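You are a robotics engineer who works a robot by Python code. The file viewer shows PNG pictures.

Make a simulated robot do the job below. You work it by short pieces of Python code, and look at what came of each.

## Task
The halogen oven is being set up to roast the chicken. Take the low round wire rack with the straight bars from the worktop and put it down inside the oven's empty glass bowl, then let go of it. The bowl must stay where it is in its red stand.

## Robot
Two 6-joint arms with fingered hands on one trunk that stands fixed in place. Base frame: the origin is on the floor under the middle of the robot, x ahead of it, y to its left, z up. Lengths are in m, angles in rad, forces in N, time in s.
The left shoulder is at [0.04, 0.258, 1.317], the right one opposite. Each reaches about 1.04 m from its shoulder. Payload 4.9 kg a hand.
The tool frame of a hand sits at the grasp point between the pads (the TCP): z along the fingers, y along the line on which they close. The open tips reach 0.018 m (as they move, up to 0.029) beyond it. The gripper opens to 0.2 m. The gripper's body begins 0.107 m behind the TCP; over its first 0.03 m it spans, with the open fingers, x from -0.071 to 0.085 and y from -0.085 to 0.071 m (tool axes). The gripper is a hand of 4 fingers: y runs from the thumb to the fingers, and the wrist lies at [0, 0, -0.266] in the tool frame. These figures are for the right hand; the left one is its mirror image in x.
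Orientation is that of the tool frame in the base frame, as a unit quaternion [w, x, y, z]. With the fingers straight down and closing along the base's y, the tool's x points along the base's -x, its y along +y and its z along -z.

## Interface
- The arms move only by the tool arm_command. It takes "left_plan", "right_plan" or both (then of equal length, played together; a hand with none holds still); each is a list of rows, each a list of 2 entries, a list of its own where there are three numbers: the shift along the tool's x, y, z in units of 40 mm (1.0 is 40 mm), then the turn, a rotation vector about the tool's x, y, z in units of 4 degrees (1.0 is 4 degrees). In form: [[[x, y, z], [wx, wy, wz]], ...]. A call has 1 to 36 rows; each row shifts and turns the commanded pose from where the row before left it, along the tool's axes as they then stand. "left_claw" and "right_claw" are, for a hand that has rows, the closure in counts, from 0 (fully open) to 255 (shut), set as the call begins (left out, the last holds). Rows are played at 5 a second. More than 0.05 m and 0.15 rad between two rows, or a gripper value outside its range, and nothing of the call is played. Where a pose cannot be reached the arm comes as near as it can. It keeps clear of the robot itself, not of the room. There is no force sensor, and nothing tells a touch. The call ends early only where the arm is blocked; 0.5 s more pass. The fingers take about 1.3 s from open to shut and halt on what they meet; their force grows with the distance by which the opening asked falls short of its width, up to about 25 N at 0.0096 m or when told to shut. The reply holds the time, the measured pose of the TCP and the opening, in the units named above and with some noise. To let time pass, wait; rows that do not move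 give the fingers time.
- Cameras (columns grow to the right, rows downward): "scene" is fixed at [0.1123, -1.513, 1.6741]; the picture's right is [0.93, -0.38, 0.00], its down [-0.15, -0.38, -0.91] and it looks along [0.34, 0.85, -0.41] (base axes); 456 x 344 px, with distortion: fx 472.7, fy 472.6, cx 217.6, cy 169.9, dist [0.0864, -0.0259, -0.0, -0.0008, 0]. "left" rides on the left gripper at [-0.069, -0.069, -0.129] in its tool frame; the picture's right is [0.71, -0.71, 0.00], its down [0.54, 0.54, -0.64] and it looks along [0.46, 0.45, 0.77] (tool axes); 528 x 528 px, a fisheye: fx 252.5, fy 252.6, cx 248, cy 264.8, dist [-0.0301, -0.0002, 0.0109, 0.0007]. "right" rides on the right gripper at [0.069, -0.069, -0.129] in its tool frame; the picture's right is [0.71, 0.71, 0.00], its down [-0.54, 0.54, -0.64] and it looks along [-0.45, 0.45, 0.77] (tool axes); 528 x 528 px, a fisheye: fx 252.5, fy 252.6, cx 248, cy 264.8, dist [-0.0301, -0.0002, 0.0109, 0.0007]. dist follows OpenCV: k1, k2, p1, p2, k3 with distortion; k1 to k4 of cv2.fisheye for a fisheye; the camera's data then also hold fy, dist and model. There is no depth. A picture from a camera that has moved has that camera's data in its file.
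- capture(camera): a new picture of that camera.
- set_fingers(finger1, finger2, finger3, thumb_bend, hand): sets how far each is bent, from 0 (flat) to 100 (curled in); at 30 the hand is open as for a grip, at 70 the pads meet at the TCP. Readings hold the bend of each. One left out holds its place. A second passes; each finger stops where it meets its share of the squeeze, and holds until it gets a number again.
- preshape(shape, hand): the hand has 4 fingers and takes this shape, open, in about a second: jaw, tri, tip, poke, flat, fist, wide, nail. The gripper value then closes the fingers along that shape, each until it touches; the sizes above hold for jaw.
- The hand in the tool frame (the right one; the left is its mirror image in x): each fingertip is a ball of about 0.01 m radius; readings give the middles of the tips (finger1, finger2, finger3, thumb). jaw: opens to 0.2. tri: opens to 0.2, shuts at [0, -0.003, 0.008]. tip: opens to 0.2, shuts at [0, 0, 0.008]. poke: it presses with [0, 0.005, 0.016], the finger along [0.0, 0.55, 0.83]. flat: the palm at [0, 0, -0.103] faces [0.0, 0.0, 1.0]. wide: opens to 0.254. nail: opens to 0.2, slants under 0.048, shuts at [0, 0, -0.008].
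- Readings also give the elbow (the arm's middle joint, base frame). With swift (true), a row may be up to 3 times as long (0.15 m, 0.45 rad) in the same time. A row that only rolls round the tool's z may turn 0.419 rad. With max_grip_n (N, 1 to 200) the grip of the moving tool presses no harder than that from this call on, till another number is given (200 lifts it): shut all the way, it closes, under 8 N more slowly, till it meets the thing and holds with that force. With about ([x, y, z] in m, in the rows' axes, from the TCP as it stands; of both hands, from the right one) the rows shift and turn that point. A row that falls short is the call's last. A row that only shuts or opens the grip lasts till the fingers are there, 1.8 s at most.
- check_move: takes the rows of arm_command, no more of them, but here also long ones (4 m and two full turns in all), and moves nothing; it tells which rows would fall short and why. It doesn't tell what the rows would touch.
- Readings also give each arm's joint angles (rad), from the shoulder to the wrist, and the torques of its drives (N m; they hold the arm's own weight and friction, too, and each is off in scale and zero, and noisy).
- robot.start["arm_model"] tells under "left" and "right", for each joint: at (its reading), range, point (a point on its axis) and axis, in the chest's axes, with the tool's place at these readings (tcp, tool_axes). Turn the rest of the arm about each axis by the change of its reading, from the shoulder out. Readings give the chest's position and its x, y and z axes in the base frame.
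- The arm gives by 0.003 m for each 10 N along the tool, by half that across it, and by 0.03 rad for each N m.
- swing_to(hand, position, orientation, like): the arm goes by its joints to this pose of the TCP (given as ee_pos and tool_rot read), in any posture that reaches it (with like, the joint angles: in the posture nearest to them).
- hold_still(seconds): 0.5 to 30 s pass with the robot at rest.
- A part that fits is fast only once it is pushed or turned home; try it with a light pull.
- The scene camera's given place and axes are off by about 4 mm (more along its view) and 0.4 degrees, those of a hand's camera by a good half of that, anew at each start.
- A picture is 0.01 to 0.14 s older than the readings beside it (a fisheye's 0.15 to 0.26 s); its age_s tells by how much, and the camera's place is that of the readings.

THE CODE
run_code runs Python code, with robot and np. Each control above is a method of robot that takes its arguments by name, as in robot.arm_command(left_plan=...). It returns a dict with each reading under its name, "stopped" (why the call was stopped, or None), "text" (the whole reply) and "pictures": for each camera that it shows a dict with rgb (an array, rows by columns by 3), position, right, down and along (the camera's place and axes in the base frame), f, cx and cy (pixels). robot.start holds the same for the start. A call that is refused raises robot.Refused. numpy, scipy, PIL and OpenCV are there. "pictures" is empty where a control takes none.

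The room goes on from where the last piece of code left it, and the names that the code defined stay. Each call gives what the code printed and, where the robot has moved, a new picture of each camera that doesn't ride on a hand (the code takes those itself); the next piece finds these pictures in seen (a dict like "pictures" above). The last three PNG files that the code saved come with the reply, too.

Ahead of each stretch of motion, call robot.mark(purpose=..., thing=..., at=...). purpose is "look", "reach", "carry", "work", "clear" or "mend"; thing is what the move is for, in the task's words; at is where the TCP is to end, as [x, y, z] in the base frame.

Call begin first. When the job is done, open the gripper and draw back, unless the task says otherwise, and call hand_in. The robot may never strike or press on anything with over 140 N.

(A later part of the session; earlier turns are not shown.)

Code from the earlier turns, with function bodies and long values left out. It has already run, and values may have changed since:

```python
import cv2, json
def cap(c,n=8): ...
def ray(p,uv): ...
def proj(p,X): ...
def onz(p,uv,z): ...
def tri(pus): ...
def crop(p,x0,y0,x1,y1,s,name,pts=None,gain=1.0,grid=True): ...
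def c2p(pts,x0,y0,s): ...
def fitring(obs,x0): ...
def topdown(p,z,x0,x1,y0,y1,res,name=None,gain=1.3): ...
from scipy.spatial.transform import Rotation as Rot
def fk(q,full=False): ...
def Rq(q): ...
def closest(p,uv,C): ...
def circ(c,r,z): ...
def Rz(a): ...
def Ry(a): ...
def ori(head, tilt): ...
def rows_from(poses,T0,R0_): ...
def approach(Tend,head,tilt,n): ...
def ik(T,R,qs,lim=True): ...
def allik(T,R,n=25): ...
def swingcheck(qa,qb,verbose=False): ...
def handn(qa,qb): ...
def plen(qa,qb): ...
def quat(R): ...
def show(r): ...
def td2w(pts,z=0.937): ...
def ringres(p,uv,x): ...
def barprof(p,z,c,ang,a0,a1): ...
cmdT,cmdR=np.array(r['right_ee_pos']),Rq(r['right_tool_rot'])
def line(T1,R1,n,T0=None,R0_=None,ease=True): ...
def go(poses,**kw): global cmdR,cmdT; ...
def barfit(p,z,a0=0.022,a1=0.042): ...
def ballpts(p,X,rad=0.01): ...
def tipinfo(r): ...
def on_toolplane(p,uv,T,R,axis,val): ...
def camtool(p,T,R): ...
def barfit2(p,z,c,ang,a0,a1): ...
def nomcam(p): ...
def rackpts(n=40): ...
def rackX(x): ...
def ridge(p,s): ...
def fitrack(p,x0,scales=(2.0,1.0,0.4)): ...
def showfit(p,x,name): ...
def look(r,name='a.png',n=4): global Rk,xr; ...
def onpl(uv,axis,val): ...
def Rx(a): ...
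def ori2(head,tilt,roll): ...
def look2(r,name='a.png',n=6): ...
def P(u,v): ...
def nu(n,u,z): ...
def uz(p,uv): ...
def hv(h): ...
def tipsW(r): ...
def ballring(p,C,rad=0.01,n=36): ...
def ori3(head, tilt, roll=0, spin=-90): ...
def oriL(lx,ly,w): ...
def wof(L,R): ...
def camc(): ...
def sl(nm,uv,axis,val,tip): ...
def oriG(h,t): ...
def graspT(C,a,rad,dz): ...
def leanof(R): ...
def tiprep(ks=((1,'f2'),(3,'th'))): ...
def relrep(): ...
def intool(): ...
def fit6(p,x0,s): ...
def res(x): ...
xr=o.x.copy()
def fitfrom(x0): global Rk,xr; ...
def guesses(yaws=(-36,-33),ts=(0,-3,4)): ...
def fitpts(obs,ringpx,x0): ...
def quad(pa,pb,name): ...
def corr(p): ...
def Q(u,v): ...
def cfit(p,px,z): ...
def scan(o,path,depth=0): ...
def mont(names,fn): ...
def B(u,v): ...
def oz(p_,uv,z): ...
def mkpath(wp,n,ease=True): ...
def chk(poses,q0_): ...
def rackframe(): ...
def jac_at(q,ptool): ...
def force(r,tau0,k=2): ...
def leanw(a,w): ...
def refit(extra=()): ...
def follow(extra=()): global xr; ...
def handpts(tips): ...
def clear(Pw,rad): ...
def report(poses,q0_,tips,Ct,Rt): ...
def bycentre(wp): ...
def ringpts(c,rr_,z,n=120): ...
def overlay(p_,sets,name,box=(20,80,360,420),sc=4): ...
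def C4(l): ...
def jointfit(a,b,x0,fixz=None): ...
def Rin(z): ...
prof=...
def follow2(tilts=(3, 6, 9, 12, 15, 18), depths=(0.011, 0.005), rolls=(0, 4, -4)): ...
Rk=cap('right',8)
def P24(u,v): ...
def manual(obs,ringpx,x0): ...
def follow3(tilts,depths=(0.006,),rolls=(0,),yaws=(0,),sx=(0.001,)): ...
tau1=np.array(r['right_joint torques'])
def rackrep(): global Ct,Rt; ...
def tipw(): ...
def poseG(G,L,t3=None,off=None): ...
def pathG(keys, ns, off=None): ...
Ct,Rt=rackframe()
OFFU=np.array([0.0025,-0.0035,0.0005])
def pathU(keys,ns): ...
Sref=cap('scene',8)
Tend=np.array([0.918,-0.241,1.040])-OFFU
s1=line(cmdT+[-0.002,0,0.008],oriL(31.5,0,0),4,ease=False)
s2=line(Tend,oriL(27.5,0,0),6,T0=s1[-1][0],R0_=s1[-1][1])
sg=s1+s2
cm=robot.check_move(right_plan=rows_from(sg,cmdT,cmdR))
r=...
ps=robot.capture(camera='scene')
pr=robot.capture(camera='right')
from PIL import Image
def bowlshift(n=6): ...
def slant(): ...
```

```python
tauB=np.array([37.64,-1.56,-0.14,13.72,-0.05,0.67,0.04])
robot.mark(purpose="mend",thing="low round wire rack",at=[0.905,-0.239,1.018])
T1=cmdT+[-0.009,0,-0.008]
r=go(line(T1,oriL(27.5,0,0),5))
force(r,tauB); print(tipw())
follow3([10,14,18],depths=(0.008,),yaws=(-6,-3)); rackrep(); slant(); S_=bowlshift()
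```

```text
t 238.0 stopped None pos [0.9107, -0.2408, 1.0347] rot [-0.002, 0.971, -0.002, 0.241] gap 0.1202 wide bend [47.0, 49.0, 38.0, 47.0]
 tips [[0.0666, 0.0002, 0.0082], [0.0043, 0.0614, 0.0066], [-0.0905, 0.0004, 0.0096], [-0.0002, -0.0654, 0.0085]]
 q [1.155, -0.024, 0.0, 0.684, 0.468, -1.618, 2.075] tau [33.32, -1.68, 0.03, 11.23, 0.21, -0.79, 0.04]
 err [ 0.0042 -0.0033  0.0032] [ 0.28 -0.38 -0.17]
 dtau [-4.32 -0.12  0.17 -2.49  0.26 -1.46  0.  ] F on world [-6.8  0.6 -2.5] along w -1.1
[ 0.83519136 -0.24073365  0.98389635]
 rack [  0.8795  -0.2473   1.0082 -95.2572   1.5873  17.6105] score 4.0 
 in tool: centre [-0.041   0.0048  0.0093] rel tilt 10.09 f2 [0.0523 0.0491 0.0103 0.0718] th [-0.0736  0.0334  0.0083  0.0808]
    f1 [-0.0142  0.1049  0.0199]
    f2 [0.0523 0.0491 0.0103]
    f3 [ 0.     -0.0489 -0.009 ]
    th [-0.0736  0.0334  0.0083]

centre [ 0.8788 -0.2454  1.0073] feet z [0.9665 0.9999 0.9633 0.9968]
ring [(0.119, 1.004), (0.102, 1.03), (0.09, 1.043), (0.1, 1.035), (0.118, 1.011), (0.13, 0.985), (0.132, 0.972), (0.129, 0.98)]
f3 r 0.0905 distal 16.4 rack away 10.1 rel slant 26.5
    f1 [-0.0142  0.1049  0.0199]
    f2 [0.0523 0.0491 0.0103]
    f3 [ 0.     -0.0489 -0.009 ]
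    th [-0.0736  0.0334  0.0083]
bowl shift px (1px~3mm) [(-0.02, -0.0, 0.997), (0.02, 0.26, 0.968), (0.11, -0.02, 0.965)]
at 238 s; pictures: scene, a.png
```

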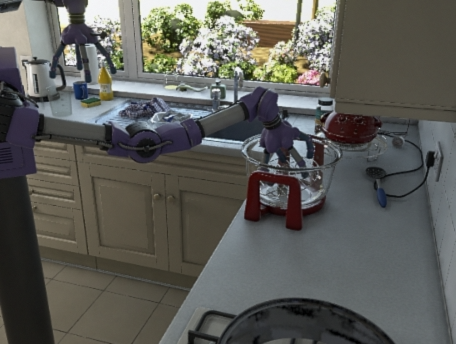

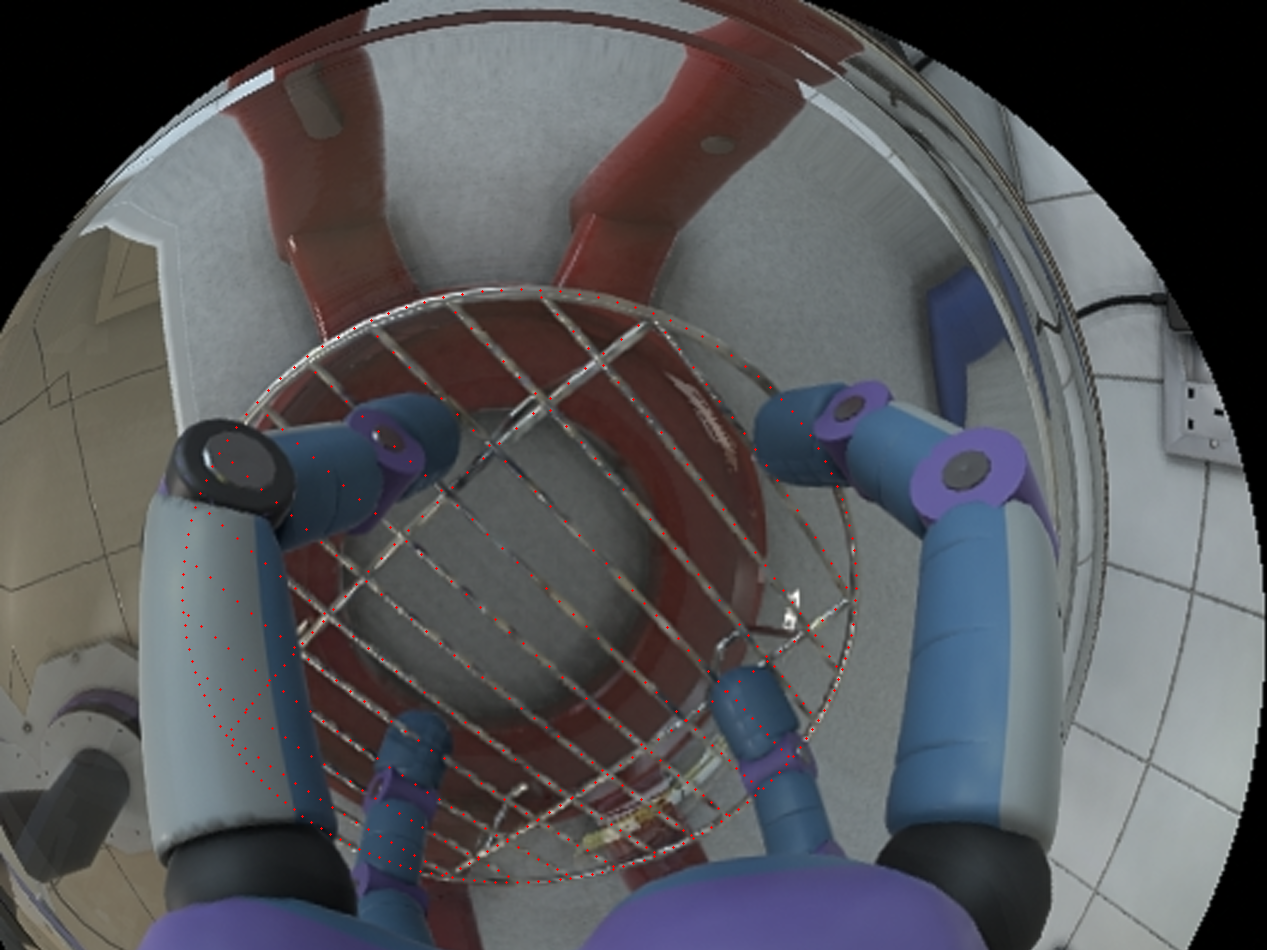

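```python
T1=cmdT+[-0.001,0,-0.010]
r=go(line(T1,oriL(27.5,0,0),6))
force(r,tauB); print(tipw())
follow3([10,14,18,22],depths=(0.008,),yaws=(-6,-3)); rackrep(); slant(); S_=bowlshift()
```

```text
t 239.6 stopped None pos [0.9108, -0.2402, 1.0294] rot [-0.002, 0.973, -0.003, 0.232] gap 0.1199 wide bend [47.0, 49.0, 39.0, 48.0]
 tips [[0.0666, 0.0002, 0.0082], [0.0066, 0.0625, 0.0071], [-0.0883, 0.0005, 0.0084], [-0.0005, -0.0653, 0.0076]]
 q [1.171, -0.023, 0.0, 0.646, 0.468, -1.611, 2.075] tau [25.74, -1.87, -0.16, 5.73, 0.22, -2.27, -0.03]
 err [ 0.0053 -0.0027  0.0079] [ 0.3   0.68 -0.28]
 dtau [-11.9   -0.31  -0.02  -7.99   0.27  -2.94  -0.07] F on world [-12.2   0.6 -11.1] along w -2.6
[ 0.8357894  -0.2400819   0.98205979]
 rack [  0.8798  -0.246    1.0039 -94.5128   0.3811  16.0606] score 3.24 
 in tool: centre [-0.0391  0.004   0.0104] rel tilt 10.79 f2 [0.0554 0.0484 0.0105 0.0736] th [-0.0716  0.0323  0.0114  0.0785]
    f1 [-0.0108  0.1029  0.022 ]
    f2 [0.0554 0.0484 0.0105]
    f3 [-0.0001 -0.0488 -0.0072]
    th [-0.0716  0.0323  0.0114]

centre [ 0.8805 -0.2439  1.0025] feet z [0.9616 0.992  0.961  0.9915]
ring [(0.117, 1.002), (0.101, 1.025), (0.093, 1.035), (0.103, 1.026), (0.12, 1.003), (0.13, 0.98), (0.132, 0.97), (0.128, 0.979)]
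f3 r 0.0883 distal 18.0 rack away 10.7 rel slant 28.7
    f1 [-0.0108  0.1029  0.022 ]
    f2 [0.0554 0.0484 0.0105]
    f3 [-0.0001 -0.0488 -0.0072]
    th [-0.0716  0.0323  0.0114]
bowl shift px (1px~3mm) [(-0.03, 0.02, 0.998), (0.02, 0.24, 0.973), (0.07, -0.06, 0.963)]
at 240 s; pictures: scene, a.png
```

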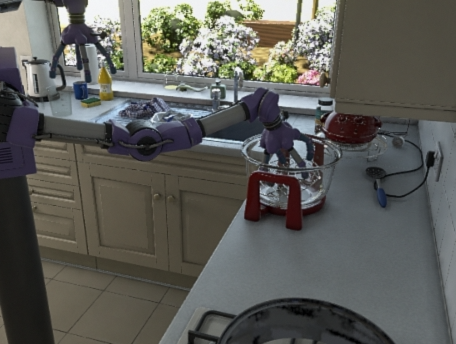

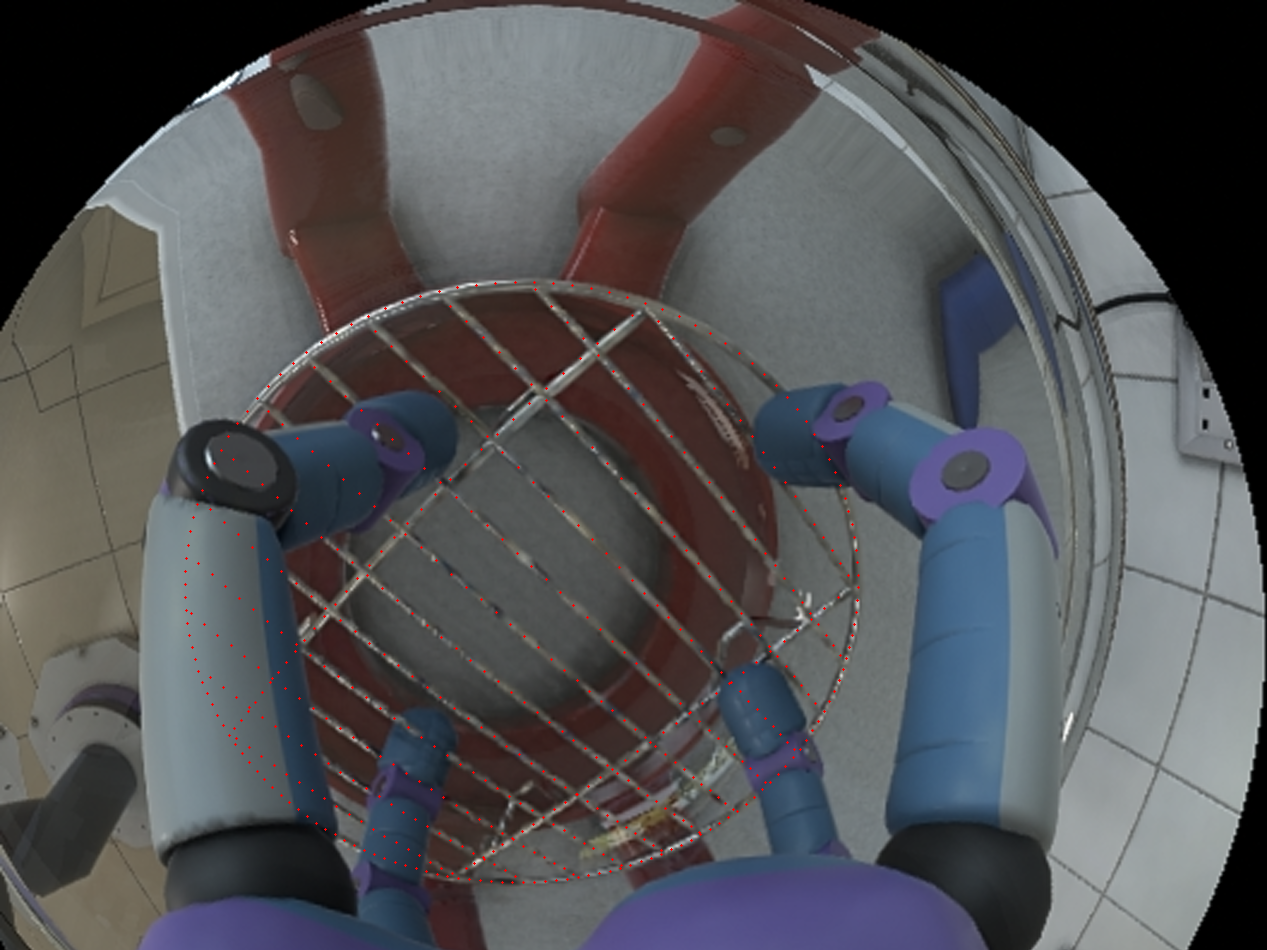

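```python
T1=cmdT+[-0.003,0,-0.0015]
r=go(line(T1,oriL(27.5,0,0),5),right_claw=175)
force(r,tauB); print(tipw())
follow3([10,14,18,22],depths=(0.008,),yaws=(-6,-3)); rackrep(); slant(); S_=bowlshift()
```

```text
t 240.9 stopped None pos [0.9054, -0.2402, 1.0217] rot [-0.003, 0.972, 0.001, 0.236] gap 0.0918 wide bend [63.0, 60.0, 43.0, 54.0]
 tips [[0.0327, -0.0003, 0.0013], [0.0173, 0.0391, 0.0024], [-0.0772, -0.0055, 0.0097], [0.0004, -0.0406, 0.0025]]
 q [1.124, -0.024, 0.0, 0.714, 0.471, -1.627, 2.077] tau [33.95, -2.8, -0.22, 11.21, 0.42, -0.08, -0.01]
 err [ 0.0029 -0.0027  0.0017] [0.31 0.21 0.19]
 dtau [-3.69 -1.24 -0.08 -2.51  0.47 -0.75 -0.05] F on world [-3.8  1.5 -3.4] along w 0.4
[ 0.8412249  -0.23467973  0.97770837]
 rack [  0.8953  -0.2381   0.9896 -93.1932   0.5047   5.488 ] score 1.1 
 in tool: centre [-0.0245 -0.0043  0.0247] rel tilt 21.8 f2 [0.0416 0.0328 0.0362 0.053 ] th [-0.0371  0.0128  0.0299  0.0392]
    f1 [0.0015 0.0445 0.043 ]
    f2 [0.0416 0.0328 0.0362]
    f3 [ 0.0018 -0.0545 -0.0056]
    th [-0.0371  0.0128  0.0299]

centre [ 0.895  -0.2358  0.9885] feet z [0.957  0.9675 0.9559 0.9664]
ring [(0.106, 0.987), (0.105, 0.996), (0.111, 1.0), (0.121, 0.997), (0.128, 0.99), (0.128, 0.981), (0.122, 0.977), (0.113, 0.98)]
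f3 r 0.0774 distal 24.8 rack away 21.8 rel slant 46.6
    f1 [0.0015 0.0445 0.043 ]
    f2 [0.0416 0.0328 0.0362]
    f3 [ 0.0018 -0.0545 -0.0056]
    th [-0.0371  0.0128  0.0299]
bowl shift px (1px~3mm) [(-0.0, -0.01, 0.999), (0.04, 0.17, 0.98), (0.05, -0.05, 0.963)]
at 241 s; pictures: scene, a.png
```

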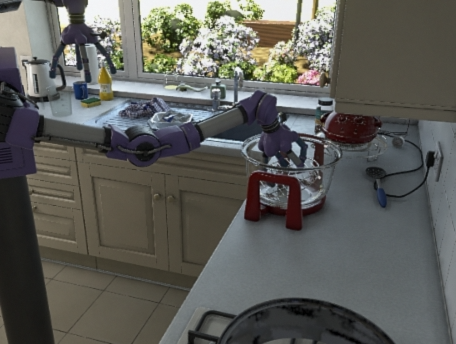

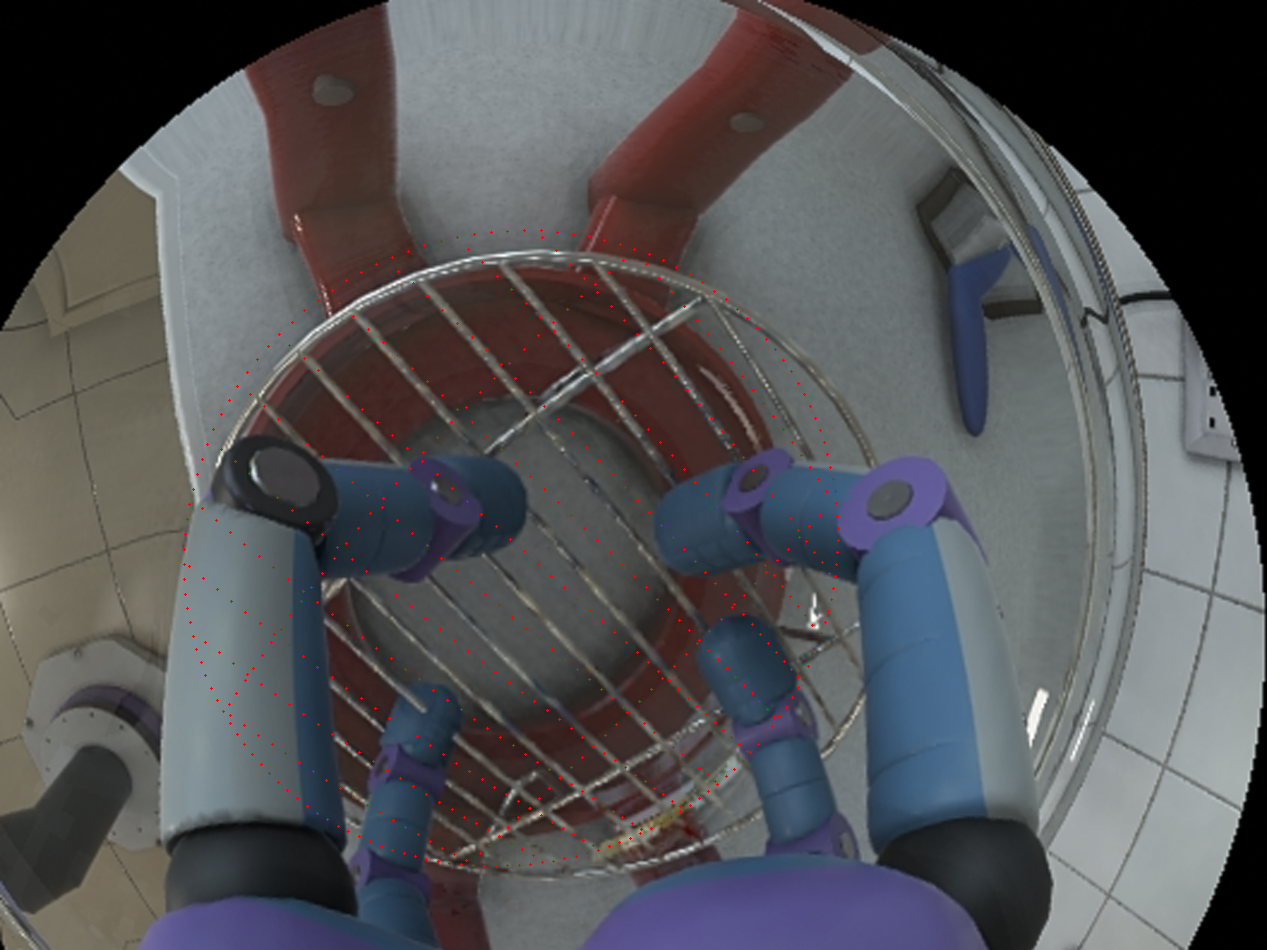

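```python
follow3([2,5,8,11,14],depths=(0.008,),yaws=(-8,-3,3,8),sx=(0.0,)); rackrep(); slant()
crop(Rk,120,250,260,400,8,'c.png',gain=1.6)
```

```text
rack [  0.8849  -0.2362   0.9999 -99.4769   1.9153  19.145 ] score 2.26 
 in tool: centre [-0.029  -0.0062  0.0108] rel tilt 8.11 f2 [0.0377 0.0516 0.0137 0.0639] th [-0.0382  0.0219  0.0133  0.044 ]
    f1 [-0.0036  0.06    0.018 ]
    f2 [0.0377 0.0516 0.0137]
    f3 [ 0.0084 -0.0471 -0.0057]
    th [-0.0382  0.0219  0.0133]

centre [ 0.8846 -0.2339  0.9988] feet z [0.9573 0.9933 0.9533 0.9894]
ring [(0.108, 0.995), (0.095, 1.023), (0.094, 1.037), (0.11, 1.029), (0.128, 1.003), (0.134, 0.975), (0.128, 0.961), (0.119, 0.969)]
f3 r 0.0774 distal 24.8 rack away 7.9 rel slant 32.6
    f1 [-0.0036  0.06    0.018 ]
    f2 [0.0377 0.0516 0.0137]
    f3 [ 0.0084 -0.0471 -0.0057]
    th [-0.0382  0.0219  0.0133]
at 241 s; pictures: a.png, c.png
```

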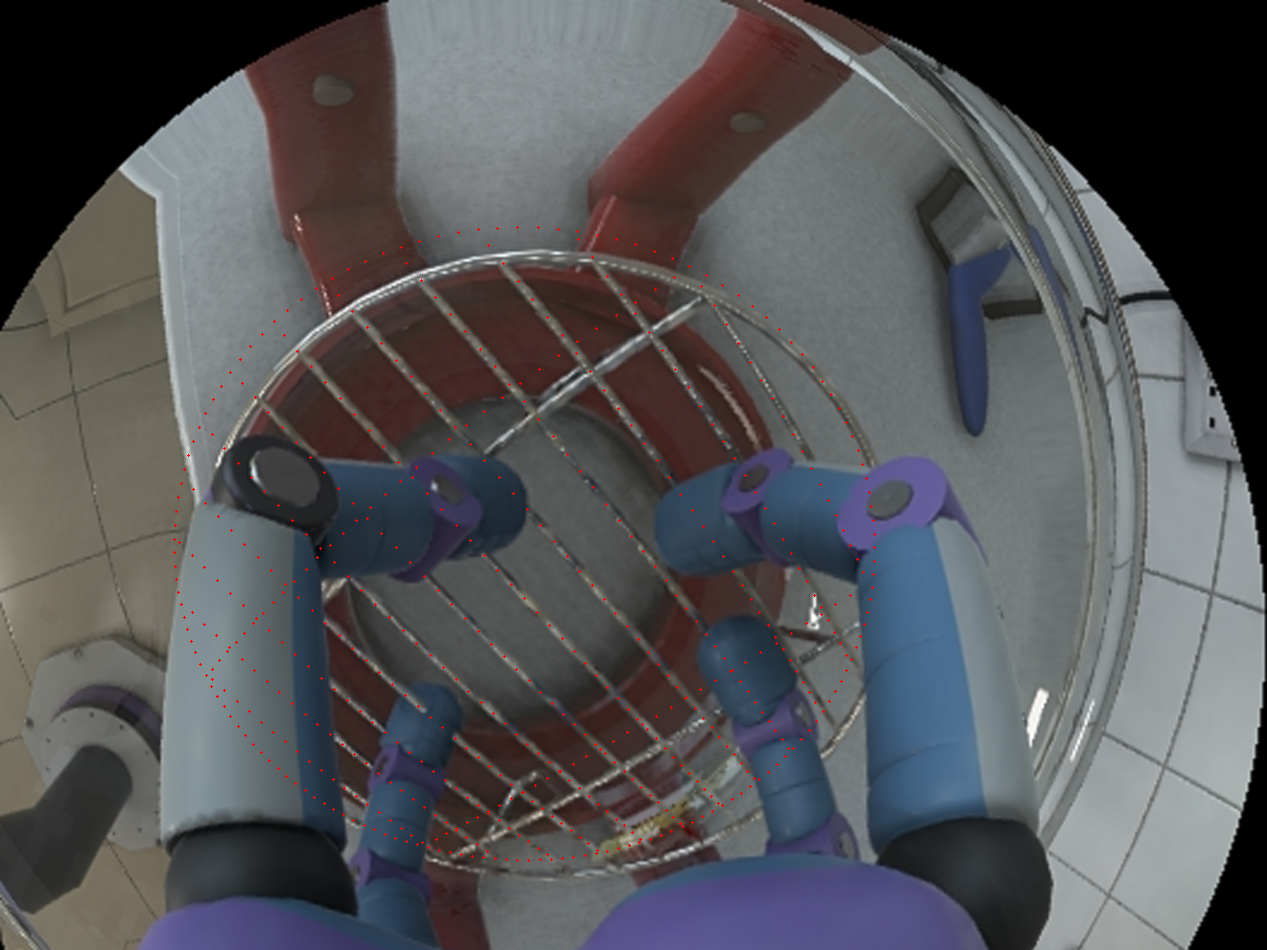

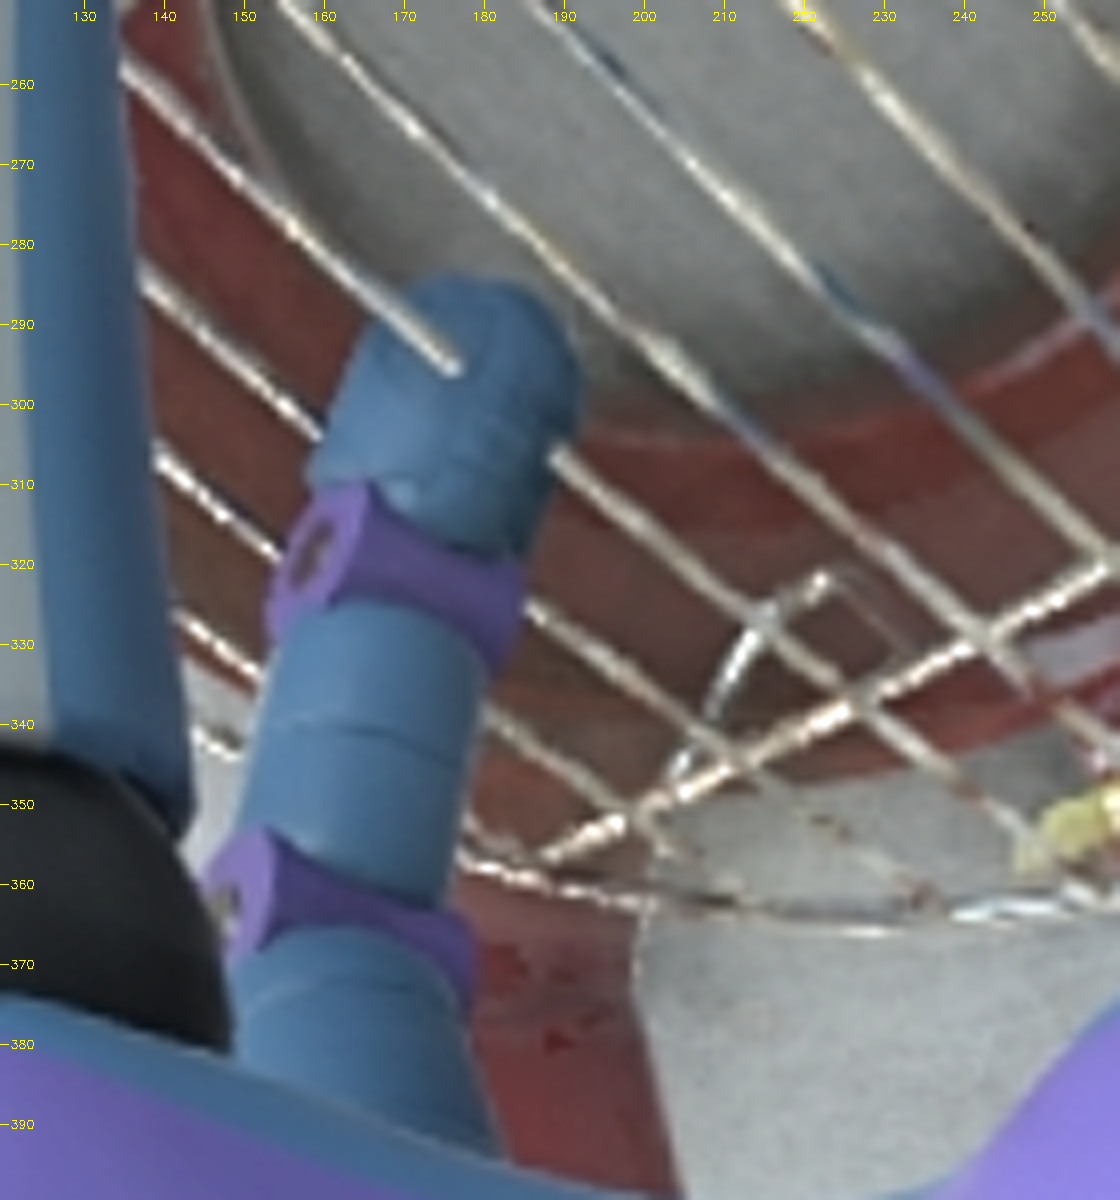

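```python
follow3([4,8,12],depths=(0.008,),yaws=(-10,-5,5),sx=(-0.006,)); x1=xr.copy()
follow3([4,8,12],depths=(0.008,),yaws=(-10,-5,5),sx=(-0.011,)); rackrep(); slant()
```

```text
 rack [  0.8834  -0.2458   1.0013 -99.3962  -0.5583  20.1315] score 4.01 
 in tool: centre [-0.0296  0.0034  0.0089] rel tilt 7.5 f2 [0.0293 0.0506 0.0101 0.0585] th [-0.047   0.0222  0.0133  0.052 ]
    f1 [-0.0116  0.0597  0.0159]
    f2 [0.0293 0.0506 0.0101]
    f3 [-0.0022 -0.0479 -0.0064]
    th [-0.047   0.0222  0.0133]

 rack [  0.8834  -0.2457   1.0013 -99.4429  -0.6335  20.2009] score 3.74 
 in tool: centre [-0.0297  0.0032  0.0089] rel tilt 7.44 f2 [0.0294 0.0507 0.0099 0.0586] th [-0.0468  0.0223  0.0133  0.0519]
    f1 [-0.0115  0.0598  0.0158]
    f2 [0.0294 0.0507 0.0099]
    f3 [-0.0021 -0.0479 -0.0064]
    th [-0.0468  0.0223  0.0133]

centre [ 0.8831 -0.2434  1.0002] feet z [0.9553 0.9933 0.9565 0.9944]
ring [(0.117, 1.001), (0.101, 1.029), (0.093, 1.04), (0.103, 1.028), (0.119, 0.999), (0.126, 0.971), (0.126, 0.96), (0.125, 0.973)]
f3 r 0.0774 distal 24.8 rack away 6.8 rel slant 31.6
    f1 [-0.0115  0.0598  0.0158]
    f2 [0.0294 0.0507 0.0099]
    f3 [-0.0021 -0.0479 -0.0064]
    th [-0.0468  0.0223  0.0133]
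at 241 s; pictures: a.png
```

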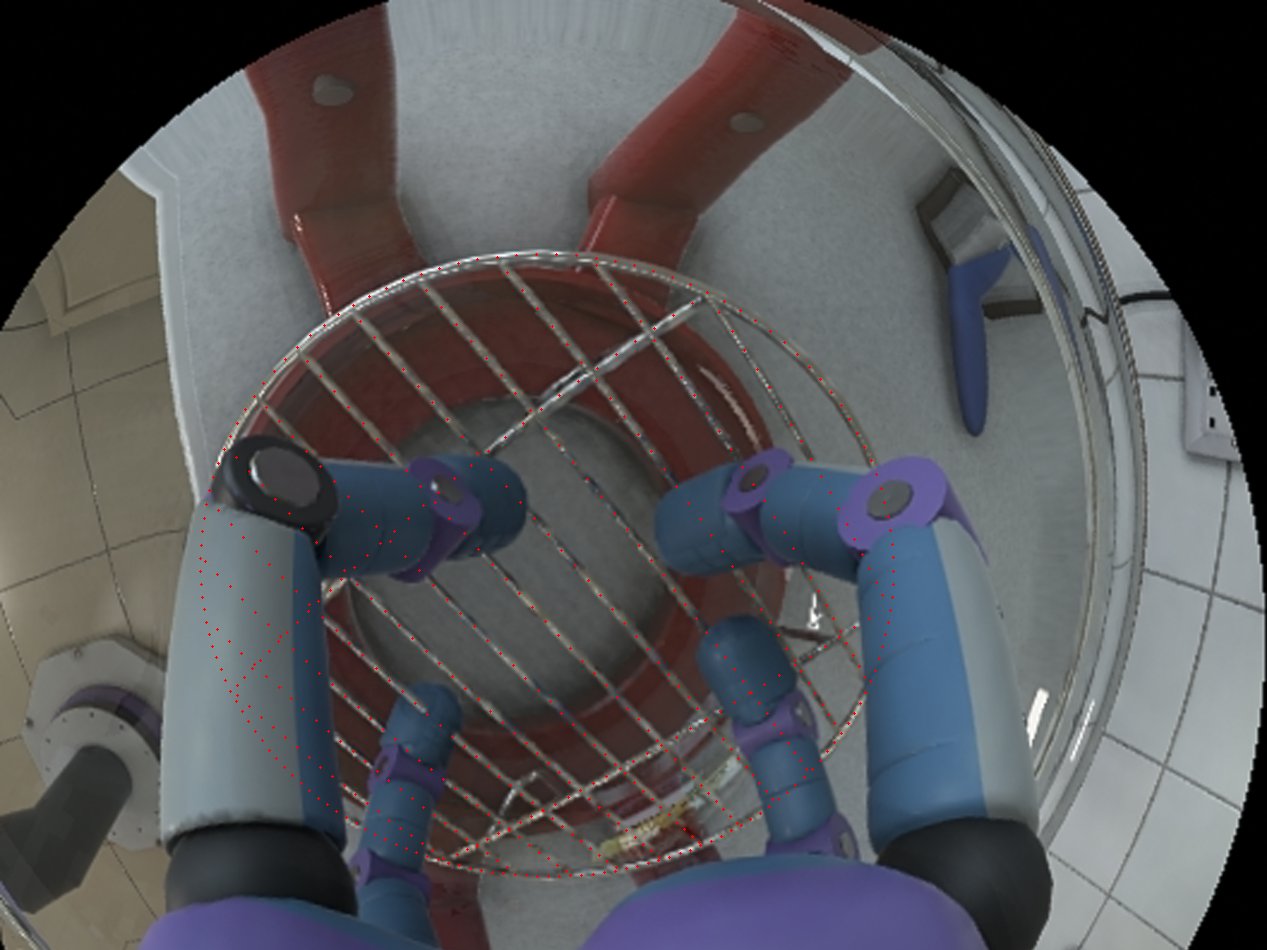

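```python
T1=cmdT+[-0.005,0,-0.009]
r=go(line(T1,oriL(27.5,0,0),6))
force(r,tauB); print(tipw())
def refit(ds=((0,0,0,0,0,0),)):
    # guesses: the last fit carried along with the hand, plus offsets
    Rn=Rq(r['right_tool_rot']); Tn=np.array(r['right_ee_pos']); t3=np.array(r['right_fingertips'][2])
    gs=[]
    for (dx,dy,dz,ya,ti,ro) in ds:
        Rr_=Rprev@Rot.from_euler('zxy',[ya,-ti,ro],degrees=True).as_matrix()
        Cc=t3-Rr_@(Gprev+[dx,dy,dz])
        gs.append(list(Tn+Rn@Cc)+list(Rot.from_matrix(Rn@Rr_).as_euler('ZYX',degrees=True)))
    import io,contextlib
    b=io.StringIO()
    with contextlib.redirect_stdout(b): fitfrom(gs)
    t=b.getvalue(); print(t[:t.find('[np.float')])
Rprev=Rt.copy(); Gprev=np.array([-0.002,-0.048,-0.0064])
refit([(dx,0,0,ya,ti,0) for dx in (-0.004,0.002) for ya in (0,4) for ti in (0,4,8)]); rackrep(); slant(); S_=bowlshift()
```

```text
t 242.3 stopped None pos [0.905, -0.2422, 1.0185] rot [-0.003, 0.972, -0.003, 0.237] gap 0.0893 wide bend [63.0, 60.0, 44.0, 54.0]
 tips [[0.0327, -0.0003, 0.0013], [0.0187, 0.0379, 0.002], [-0.0732, -0.0059, 0.0109], [0.0004, -0.0406, 0.0025]]
 q [1.11, -0.023, 0.0, 0.731, 0.475, -1.632, 2.082] tau [23.82, -3.74, -0.11, 6.24, 0.54, -2.64, -0.05]
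 err [ 0.0075 -0.0047  0.0075] [ 0.42  0.09 -0.25]
 dtau [-13.82  -2.18   0.03  -7.48   0.59  -3.31  -0.09] F on world [-14.4   1.9 -10.5] along w -1.9
[ 0.84505973 -0.23572171  0.97517499]
 rack [  0.8844  -0.2462   1.0015 -98.1106   5.4322  22.2582] score 3.39 
centre [ 0.8858 -0.245   1.0002] feet z [0.9599 1.0016 0.9491 0.9907]
ring [(0.117, 0.989), (0.105, 1.024), (0.094, 1.044), (0.101, 1.039), (0.117, 1.011), (0.124, 0.977), (0.122, 0.956), (0.12, 0.961)]
f3 r 0.0734 distal 26.7 rack away 4.8 rel slant 31.5
    f1 [-0.0127  0.0562  0.0106]
    f2 [0.0273 0.0485 0.0099]
    f3 [-0.001  -0.0481 -0.0075]
    th [-0.0472  0.018   0.0057]
bowl shift px (1px~3mm) [(-0.01, -0.06, 0.997), (0.01, 0.21, 0.975), (0.01, -0.05, 0.963)]
at 242 s; pictures: scene, a.png
```

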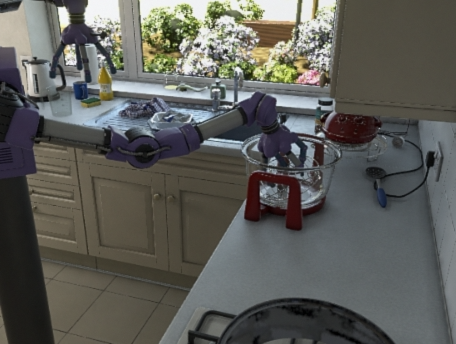

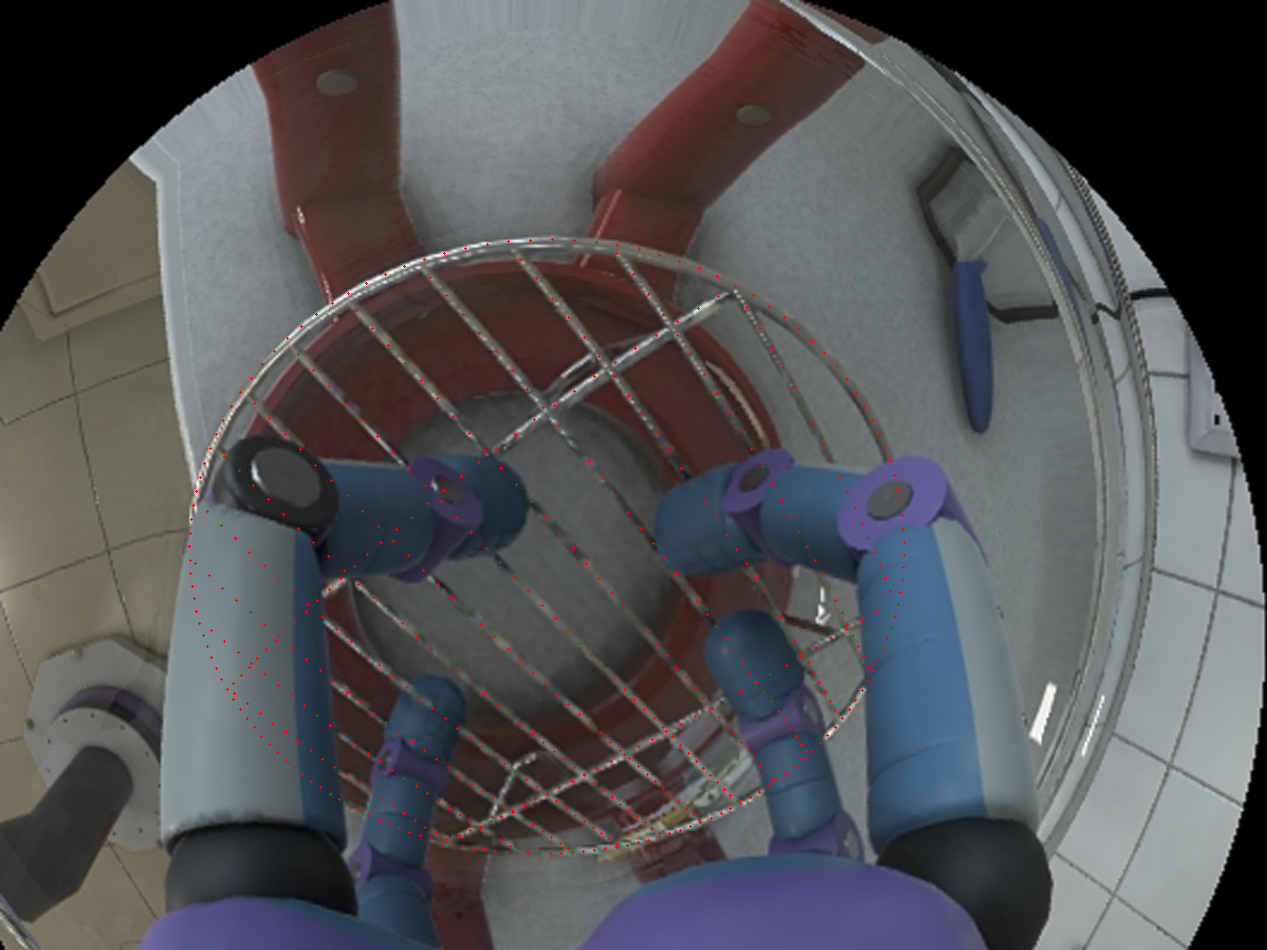

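```python
robot.mark(purpose="mend",thing="low round wire rack",at=[0.904,-0.243,1.052])
T1=np.array([0.904,-0.243,1.052])-OFFU
r=go(line(T1,oriL(27.5,0,0),7))
force(r,tauB)
r=robot.preshape(shape='flat',hand='right'); show(r); force(r,tauB); print(tipsW(r).round(4))
Rprev=Rt.copy(); Gprev=np.array([-0.001,-0.052,-0.008])
follow3([10,15,20],depths=(0.008,),yaws=(-8,-3),sx=(-0.001,)); rackrep(); slant()
```

```text
t 244.0 stopped None pos [0.9022, -0.2423, 1.0515] rot [-0.002, 0.972, -0.001, 0.236] gap 0.09 wide bend [63.0, 60.0, 44.0, 54.0]
 tips [[0.0327, -0.0003, 0.0013], [0.0184, 0.0376, 0.002], [-0.0742, -0.0076, 0.01], [0.0004, -0.0406, 0.0025]]
 q [1.147, -0.021, 0.0, 0.745, 0.503, -1.698, 2.107] tau [38.2, -0.6, -0.42, 13.82, 0.07, 0.71, 0.01]
 err [ 0.0007 -0.0028  0.    ] [ 0.25  0.21 -0.06]
 dtau [ 0.56  0.96 -0.28  0.1   0.12  0.04 -0.03] F on world [-0.1  0.2  0.5] along w 0.2
t 244.9 stopped None pos [0.9023, -0.2425, 1.052] rot [-0.002, 0.972, -0.001, 0.236] gap 0.1954 flat bend [57.0, 49.0, 47.0, 82.0]
 tips [[0.0331, 0.005, 0.0191], [0.0176, 0.0534, 0.0207], [-0.0585, -0.0109, 0.0207], [-0.0001, 0.0283, -0.0102]]
 q [1.148, -0.021, 0.0, 0.744, 0.504, -1.698, 2.107] tau [37.87, -1.16, -0.32, 13.23, -0.05, 0.66, -0.02]
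 dtau [ 0.23  0.4  -0.18 -0.49  0.   -0.01 -0.06] F on world [ 0.1 -0.1 -0.5] along w -0.0
[[ 0.9405 -0.2475  1.0502]
 [ 0.9274 -0.2959  1.0414]
 [ 0.8598 -0.2314  1.0068]
 [ 0.8975 -0.2708  1.0609]]
 rack [  0.9075  -0.239    1.0259 -94.2788 -10.7978  11.4487] score 1.28 
 in tool: centre [-0.009  -0.0056  0.0255] rel tilt 16.4 f2 [ 0.0594  0.0261 -0.0001  0.0649] th [ 0.0407 -0.0002  0.0291  0.0407]
    f1 [0.0127 0.039  0.0155]
    f2 [ 0.0594  0.0261 -0.0001]
    f3 [-0.0055 -0.0491 -0.0081]
    th [ 0.0407 -0.0002  0.0291]

centre [ 0.906  -0.2368  1.0253] feet z [0.9778 0.9993 0.9993 1.0208]
ring [(0.104, 1.047), (0.11, 1.057), (0.121, 1.048), (0.128, 1.026), (0.125, 1.003), (0.116, 0.994), (0.109, 1.002), (0.105, 1.025)]
f3 r 0.0595 distal 33.0 rack away 16.0 rel slant 49.0
    f1 [0.0127 0.039  0.0155]
    f2 [ 0.0594  0.0261 -0.0001]
    f3 [-0.0055 -0.0491 -0.0081]
    th [ 0.0407 -0.0002  0.0291]
at 245 s; pictures: scene, a.png
```

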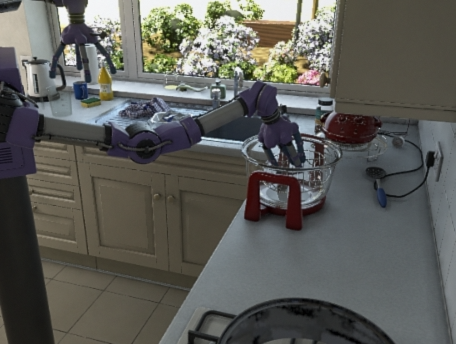

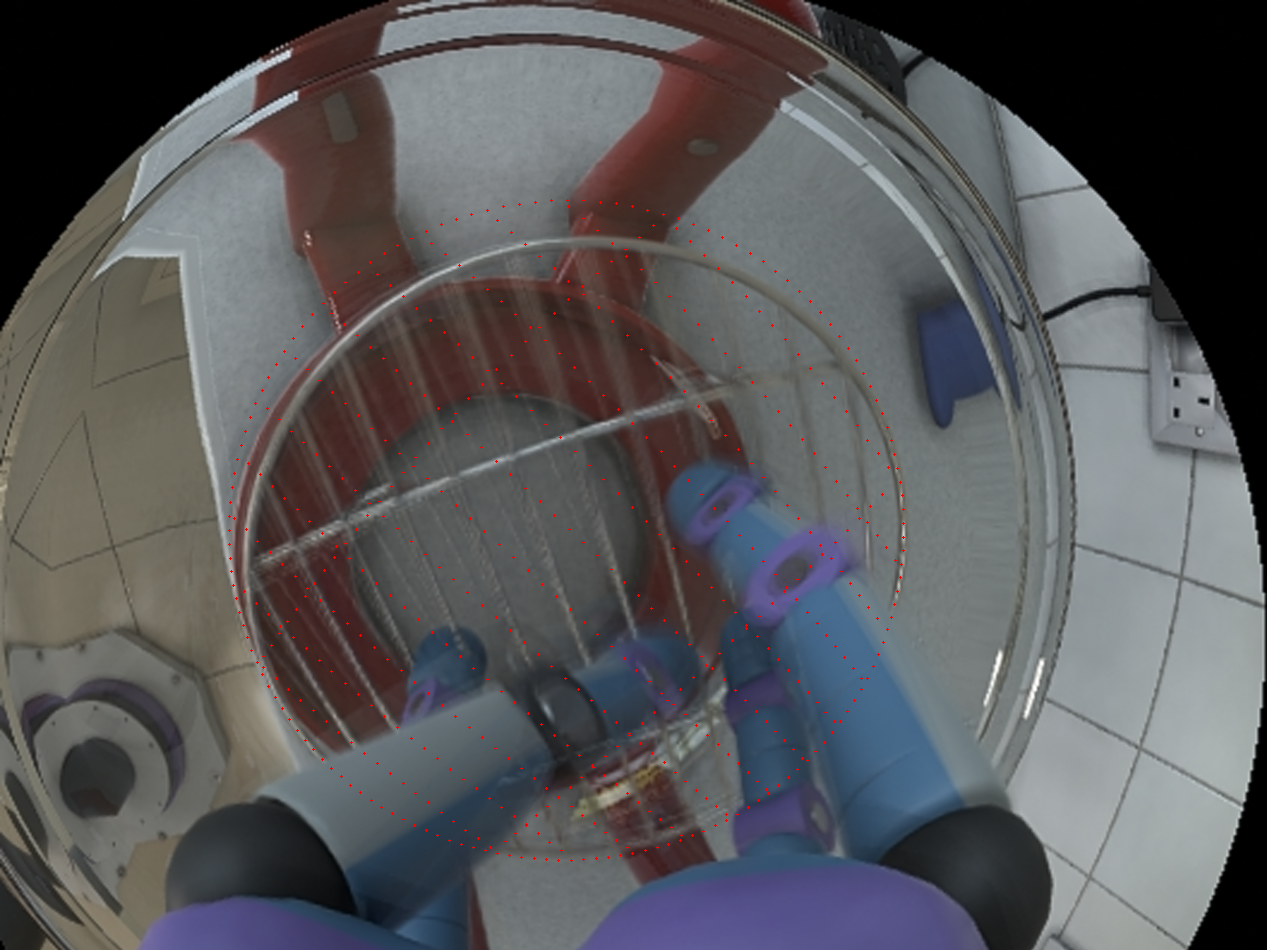

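```python
r=robot.hold_still(seconds=0.6); show(r); force(r,tauB); print(tipsW(r).round(4))
Rk=cap('right',8)
Image.fromarray(Rk['rgb']).resize((1267,1267),Image.LANCZOS).save('r.png')
S_=bowlshift(); crop(S_,225,100,365,240,8,'s.png',gain=1.3)
```

```text
t 246.3 stopped None pos [0.9024, -0.2382, 1.0526] rot [-0.004, 0.972, -0.003, 0.235] gap 0.1954 flat bend [57.0, 55.0, 53.0, 76.0]
 tips [[0.0319, 0.0046, 0.0193], [0.003, 0.0378, 0.0203], [-0.0413, -0.0047, 0.0209], [-0.0003, 0.0285, -0.0111]]
 q [1.145, -0.026, 0.0, 0.75, 0.508, -1.709, 2.119] tau [39.19, 6.83, -0.28, 13.81, -2.39, 0.96, -0.18]
 dtau [ 1.55  8.39 -0.14  0.09 -2.34  0.29 -0.22] F on world [ 8. -8. -2.] along w -5.7
[[ 0.9396 -0.2429  1.05  ]
 [ 0.9142 -0.2759  1.0356]
 [ 0.8752 -0.233   1.0152]
 [ 0.8969 -0.2668  1.0621]]
bowl shift px (1px~3mm) [(-0.06, 0.11, 0.99), (0.01, 0.24, 0.977), (0.19, -0.05, 0.962)]
at 246 s; pictures: scene, r.png, s.png
```

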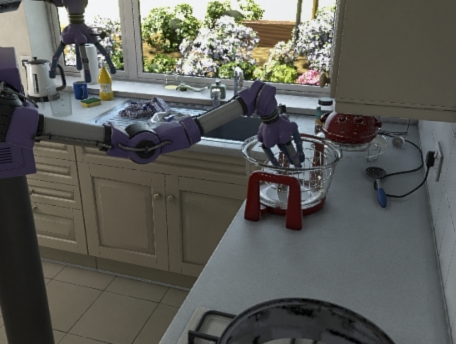

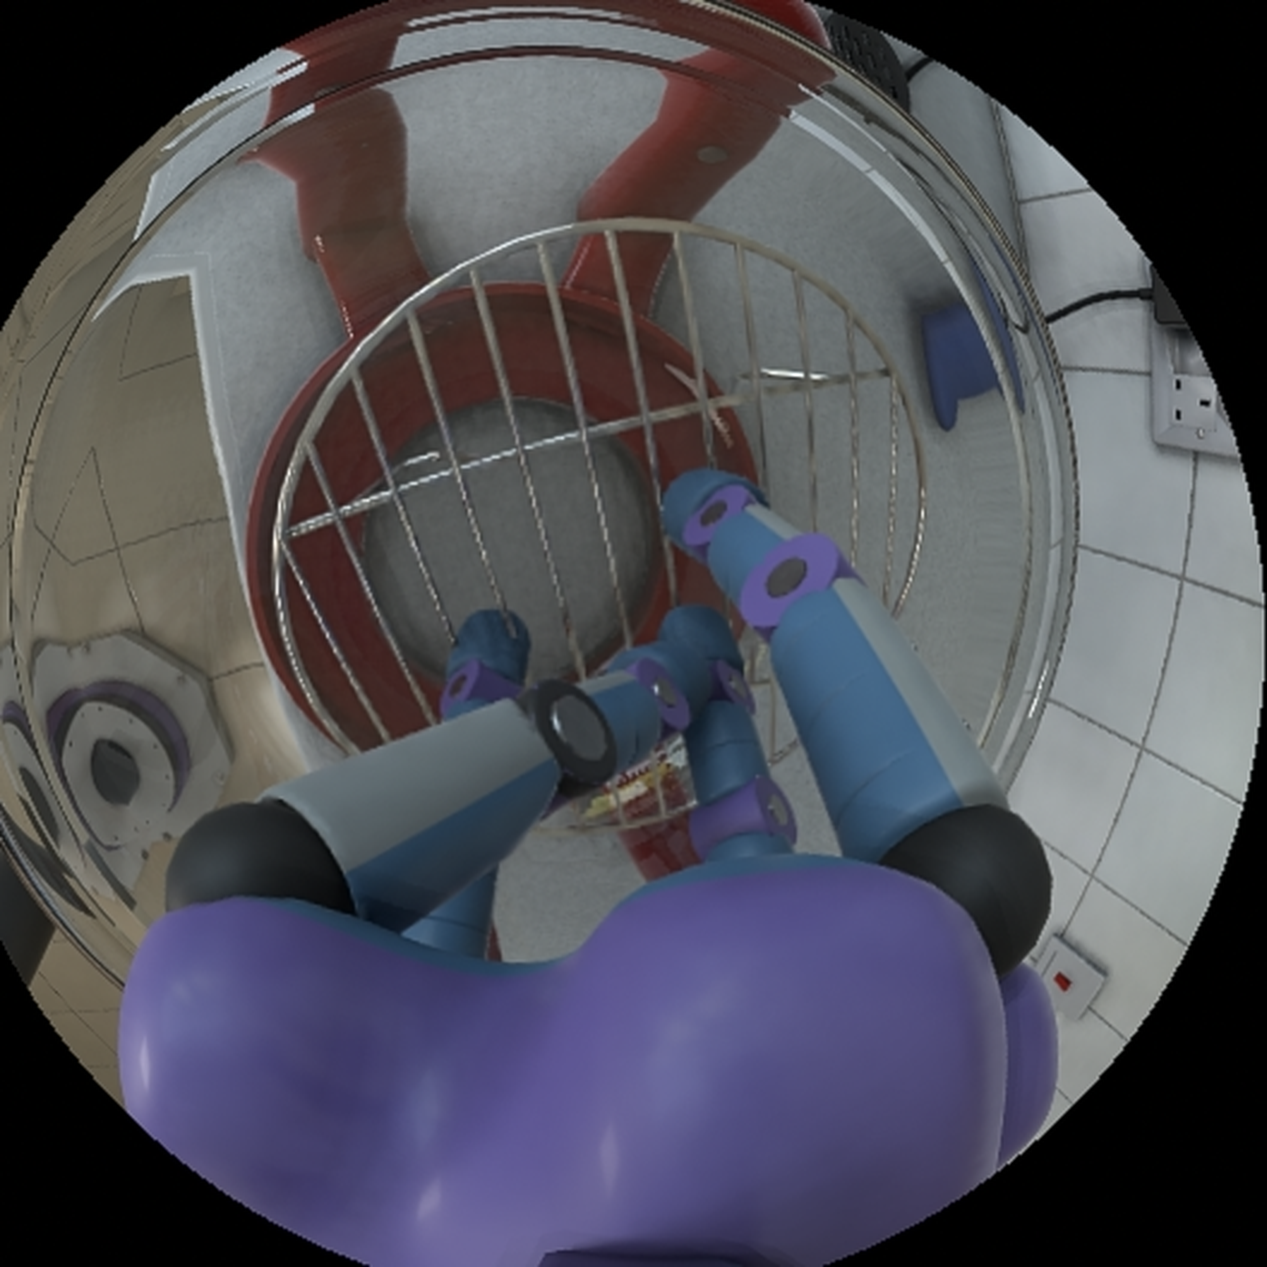

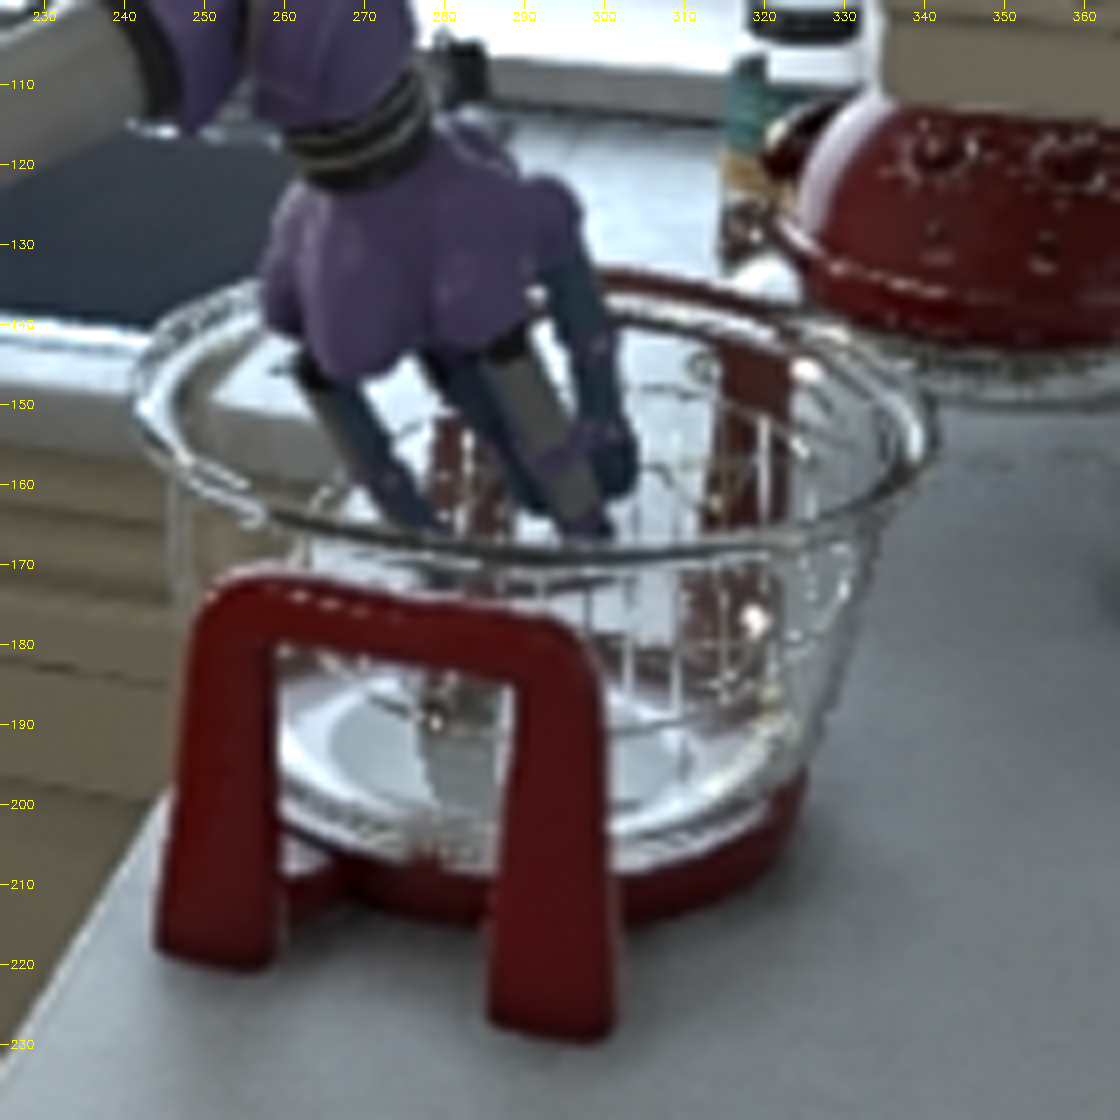

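```python
obs=[((-0.057,y_,-0.0015),p_) for y_,p_ in zip([-0.099,-0.081,-0.063,-0.045,-0.027,-0.009,0.009,0.027,0.063,0.081,0.099],[(283,537),(335,513),(393,490),(455,468),(520,450),(585,433),(647,420),(705,405),(808,385),(852,378),(890,373)])]
obs+=[((-np.sqrt(0.115**2-y_**2),y_,0),p_) for y_,p_ in zip([-0.081,-0.063,-0.045,-0.027,-0.009,0.009,0.027,0.045,0.063,0.081],[(305,440),(350,365),(410,308),(473,265),(542,238),(610,226),(677,228),(738,241),(796,268),(848,305)])]
ringpx=[(278,600),(295,680),(335,745),(922,480),(915,570),(620,828),(560,826),(790,755)]
xm=manual(obs,ringpx,np.array([0.92,-0.26,1.03,-125,0,15]))
fitfrom([list(xm)]); rackrep(); slant()
Rw=Rq(r['right_tool_rot'])@Rt; print('normal',Rw[:,2].round(3),'x',Rw[:,0].round(3),'y',Rw[:,1].round(3))
```

```text
[   0.9146   -0.2615    1.0305 -122.5989   12.2009    6.8133] rms 1.2
 rack [   0.9145   -0.2609    1.032  -122.6445   11.3073    9.6004] score 3.65 [np.float64(3.65)]
 in tool: centre [0.0004 0.0213 0.0257] rel tilt 12.97 f2 [0.0127 0.01   0.0069 0.0161] th [ 0.009  -0.0048  0.0361  0.0102]
    f1 [-0.0308  0.0145  0.0122]
    f2 [0.0127 0.01   0.0069]
    f3 [ 0.0019 -0.049  -0.0064]
    th [ 0.009  -0.0048  0.0361]
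centre [ 0.9145 -0.2593  1.0297] feet z [1.0058 1.0238 0.9834 1.0014]
ring [(0.118, 1.007), (0.132, 1.027), (0.134, 1.049), (0.126, 1.059), (0.114, 1.053), (0.102, 1.032), (0.096, 1.011), (0.102, 1.0)]
f3 r 0.0416 distal 33.0 rack away 15.5 rel slant 48.5
    f1 [-0.0308  0.0145  0.0122]
    f2 [0.0127 0.01   0.0069]
    f3 [ 0.0019 -0.049  -0.0064]
    th [ 0.009  -0.0048  0.0361]
normal [-0.245 -0.074  0.967] x [-0.528 -0.826 -0.197] y [ 0.813 -0.559  0.164]
at 246 s; pictures: a.png
```

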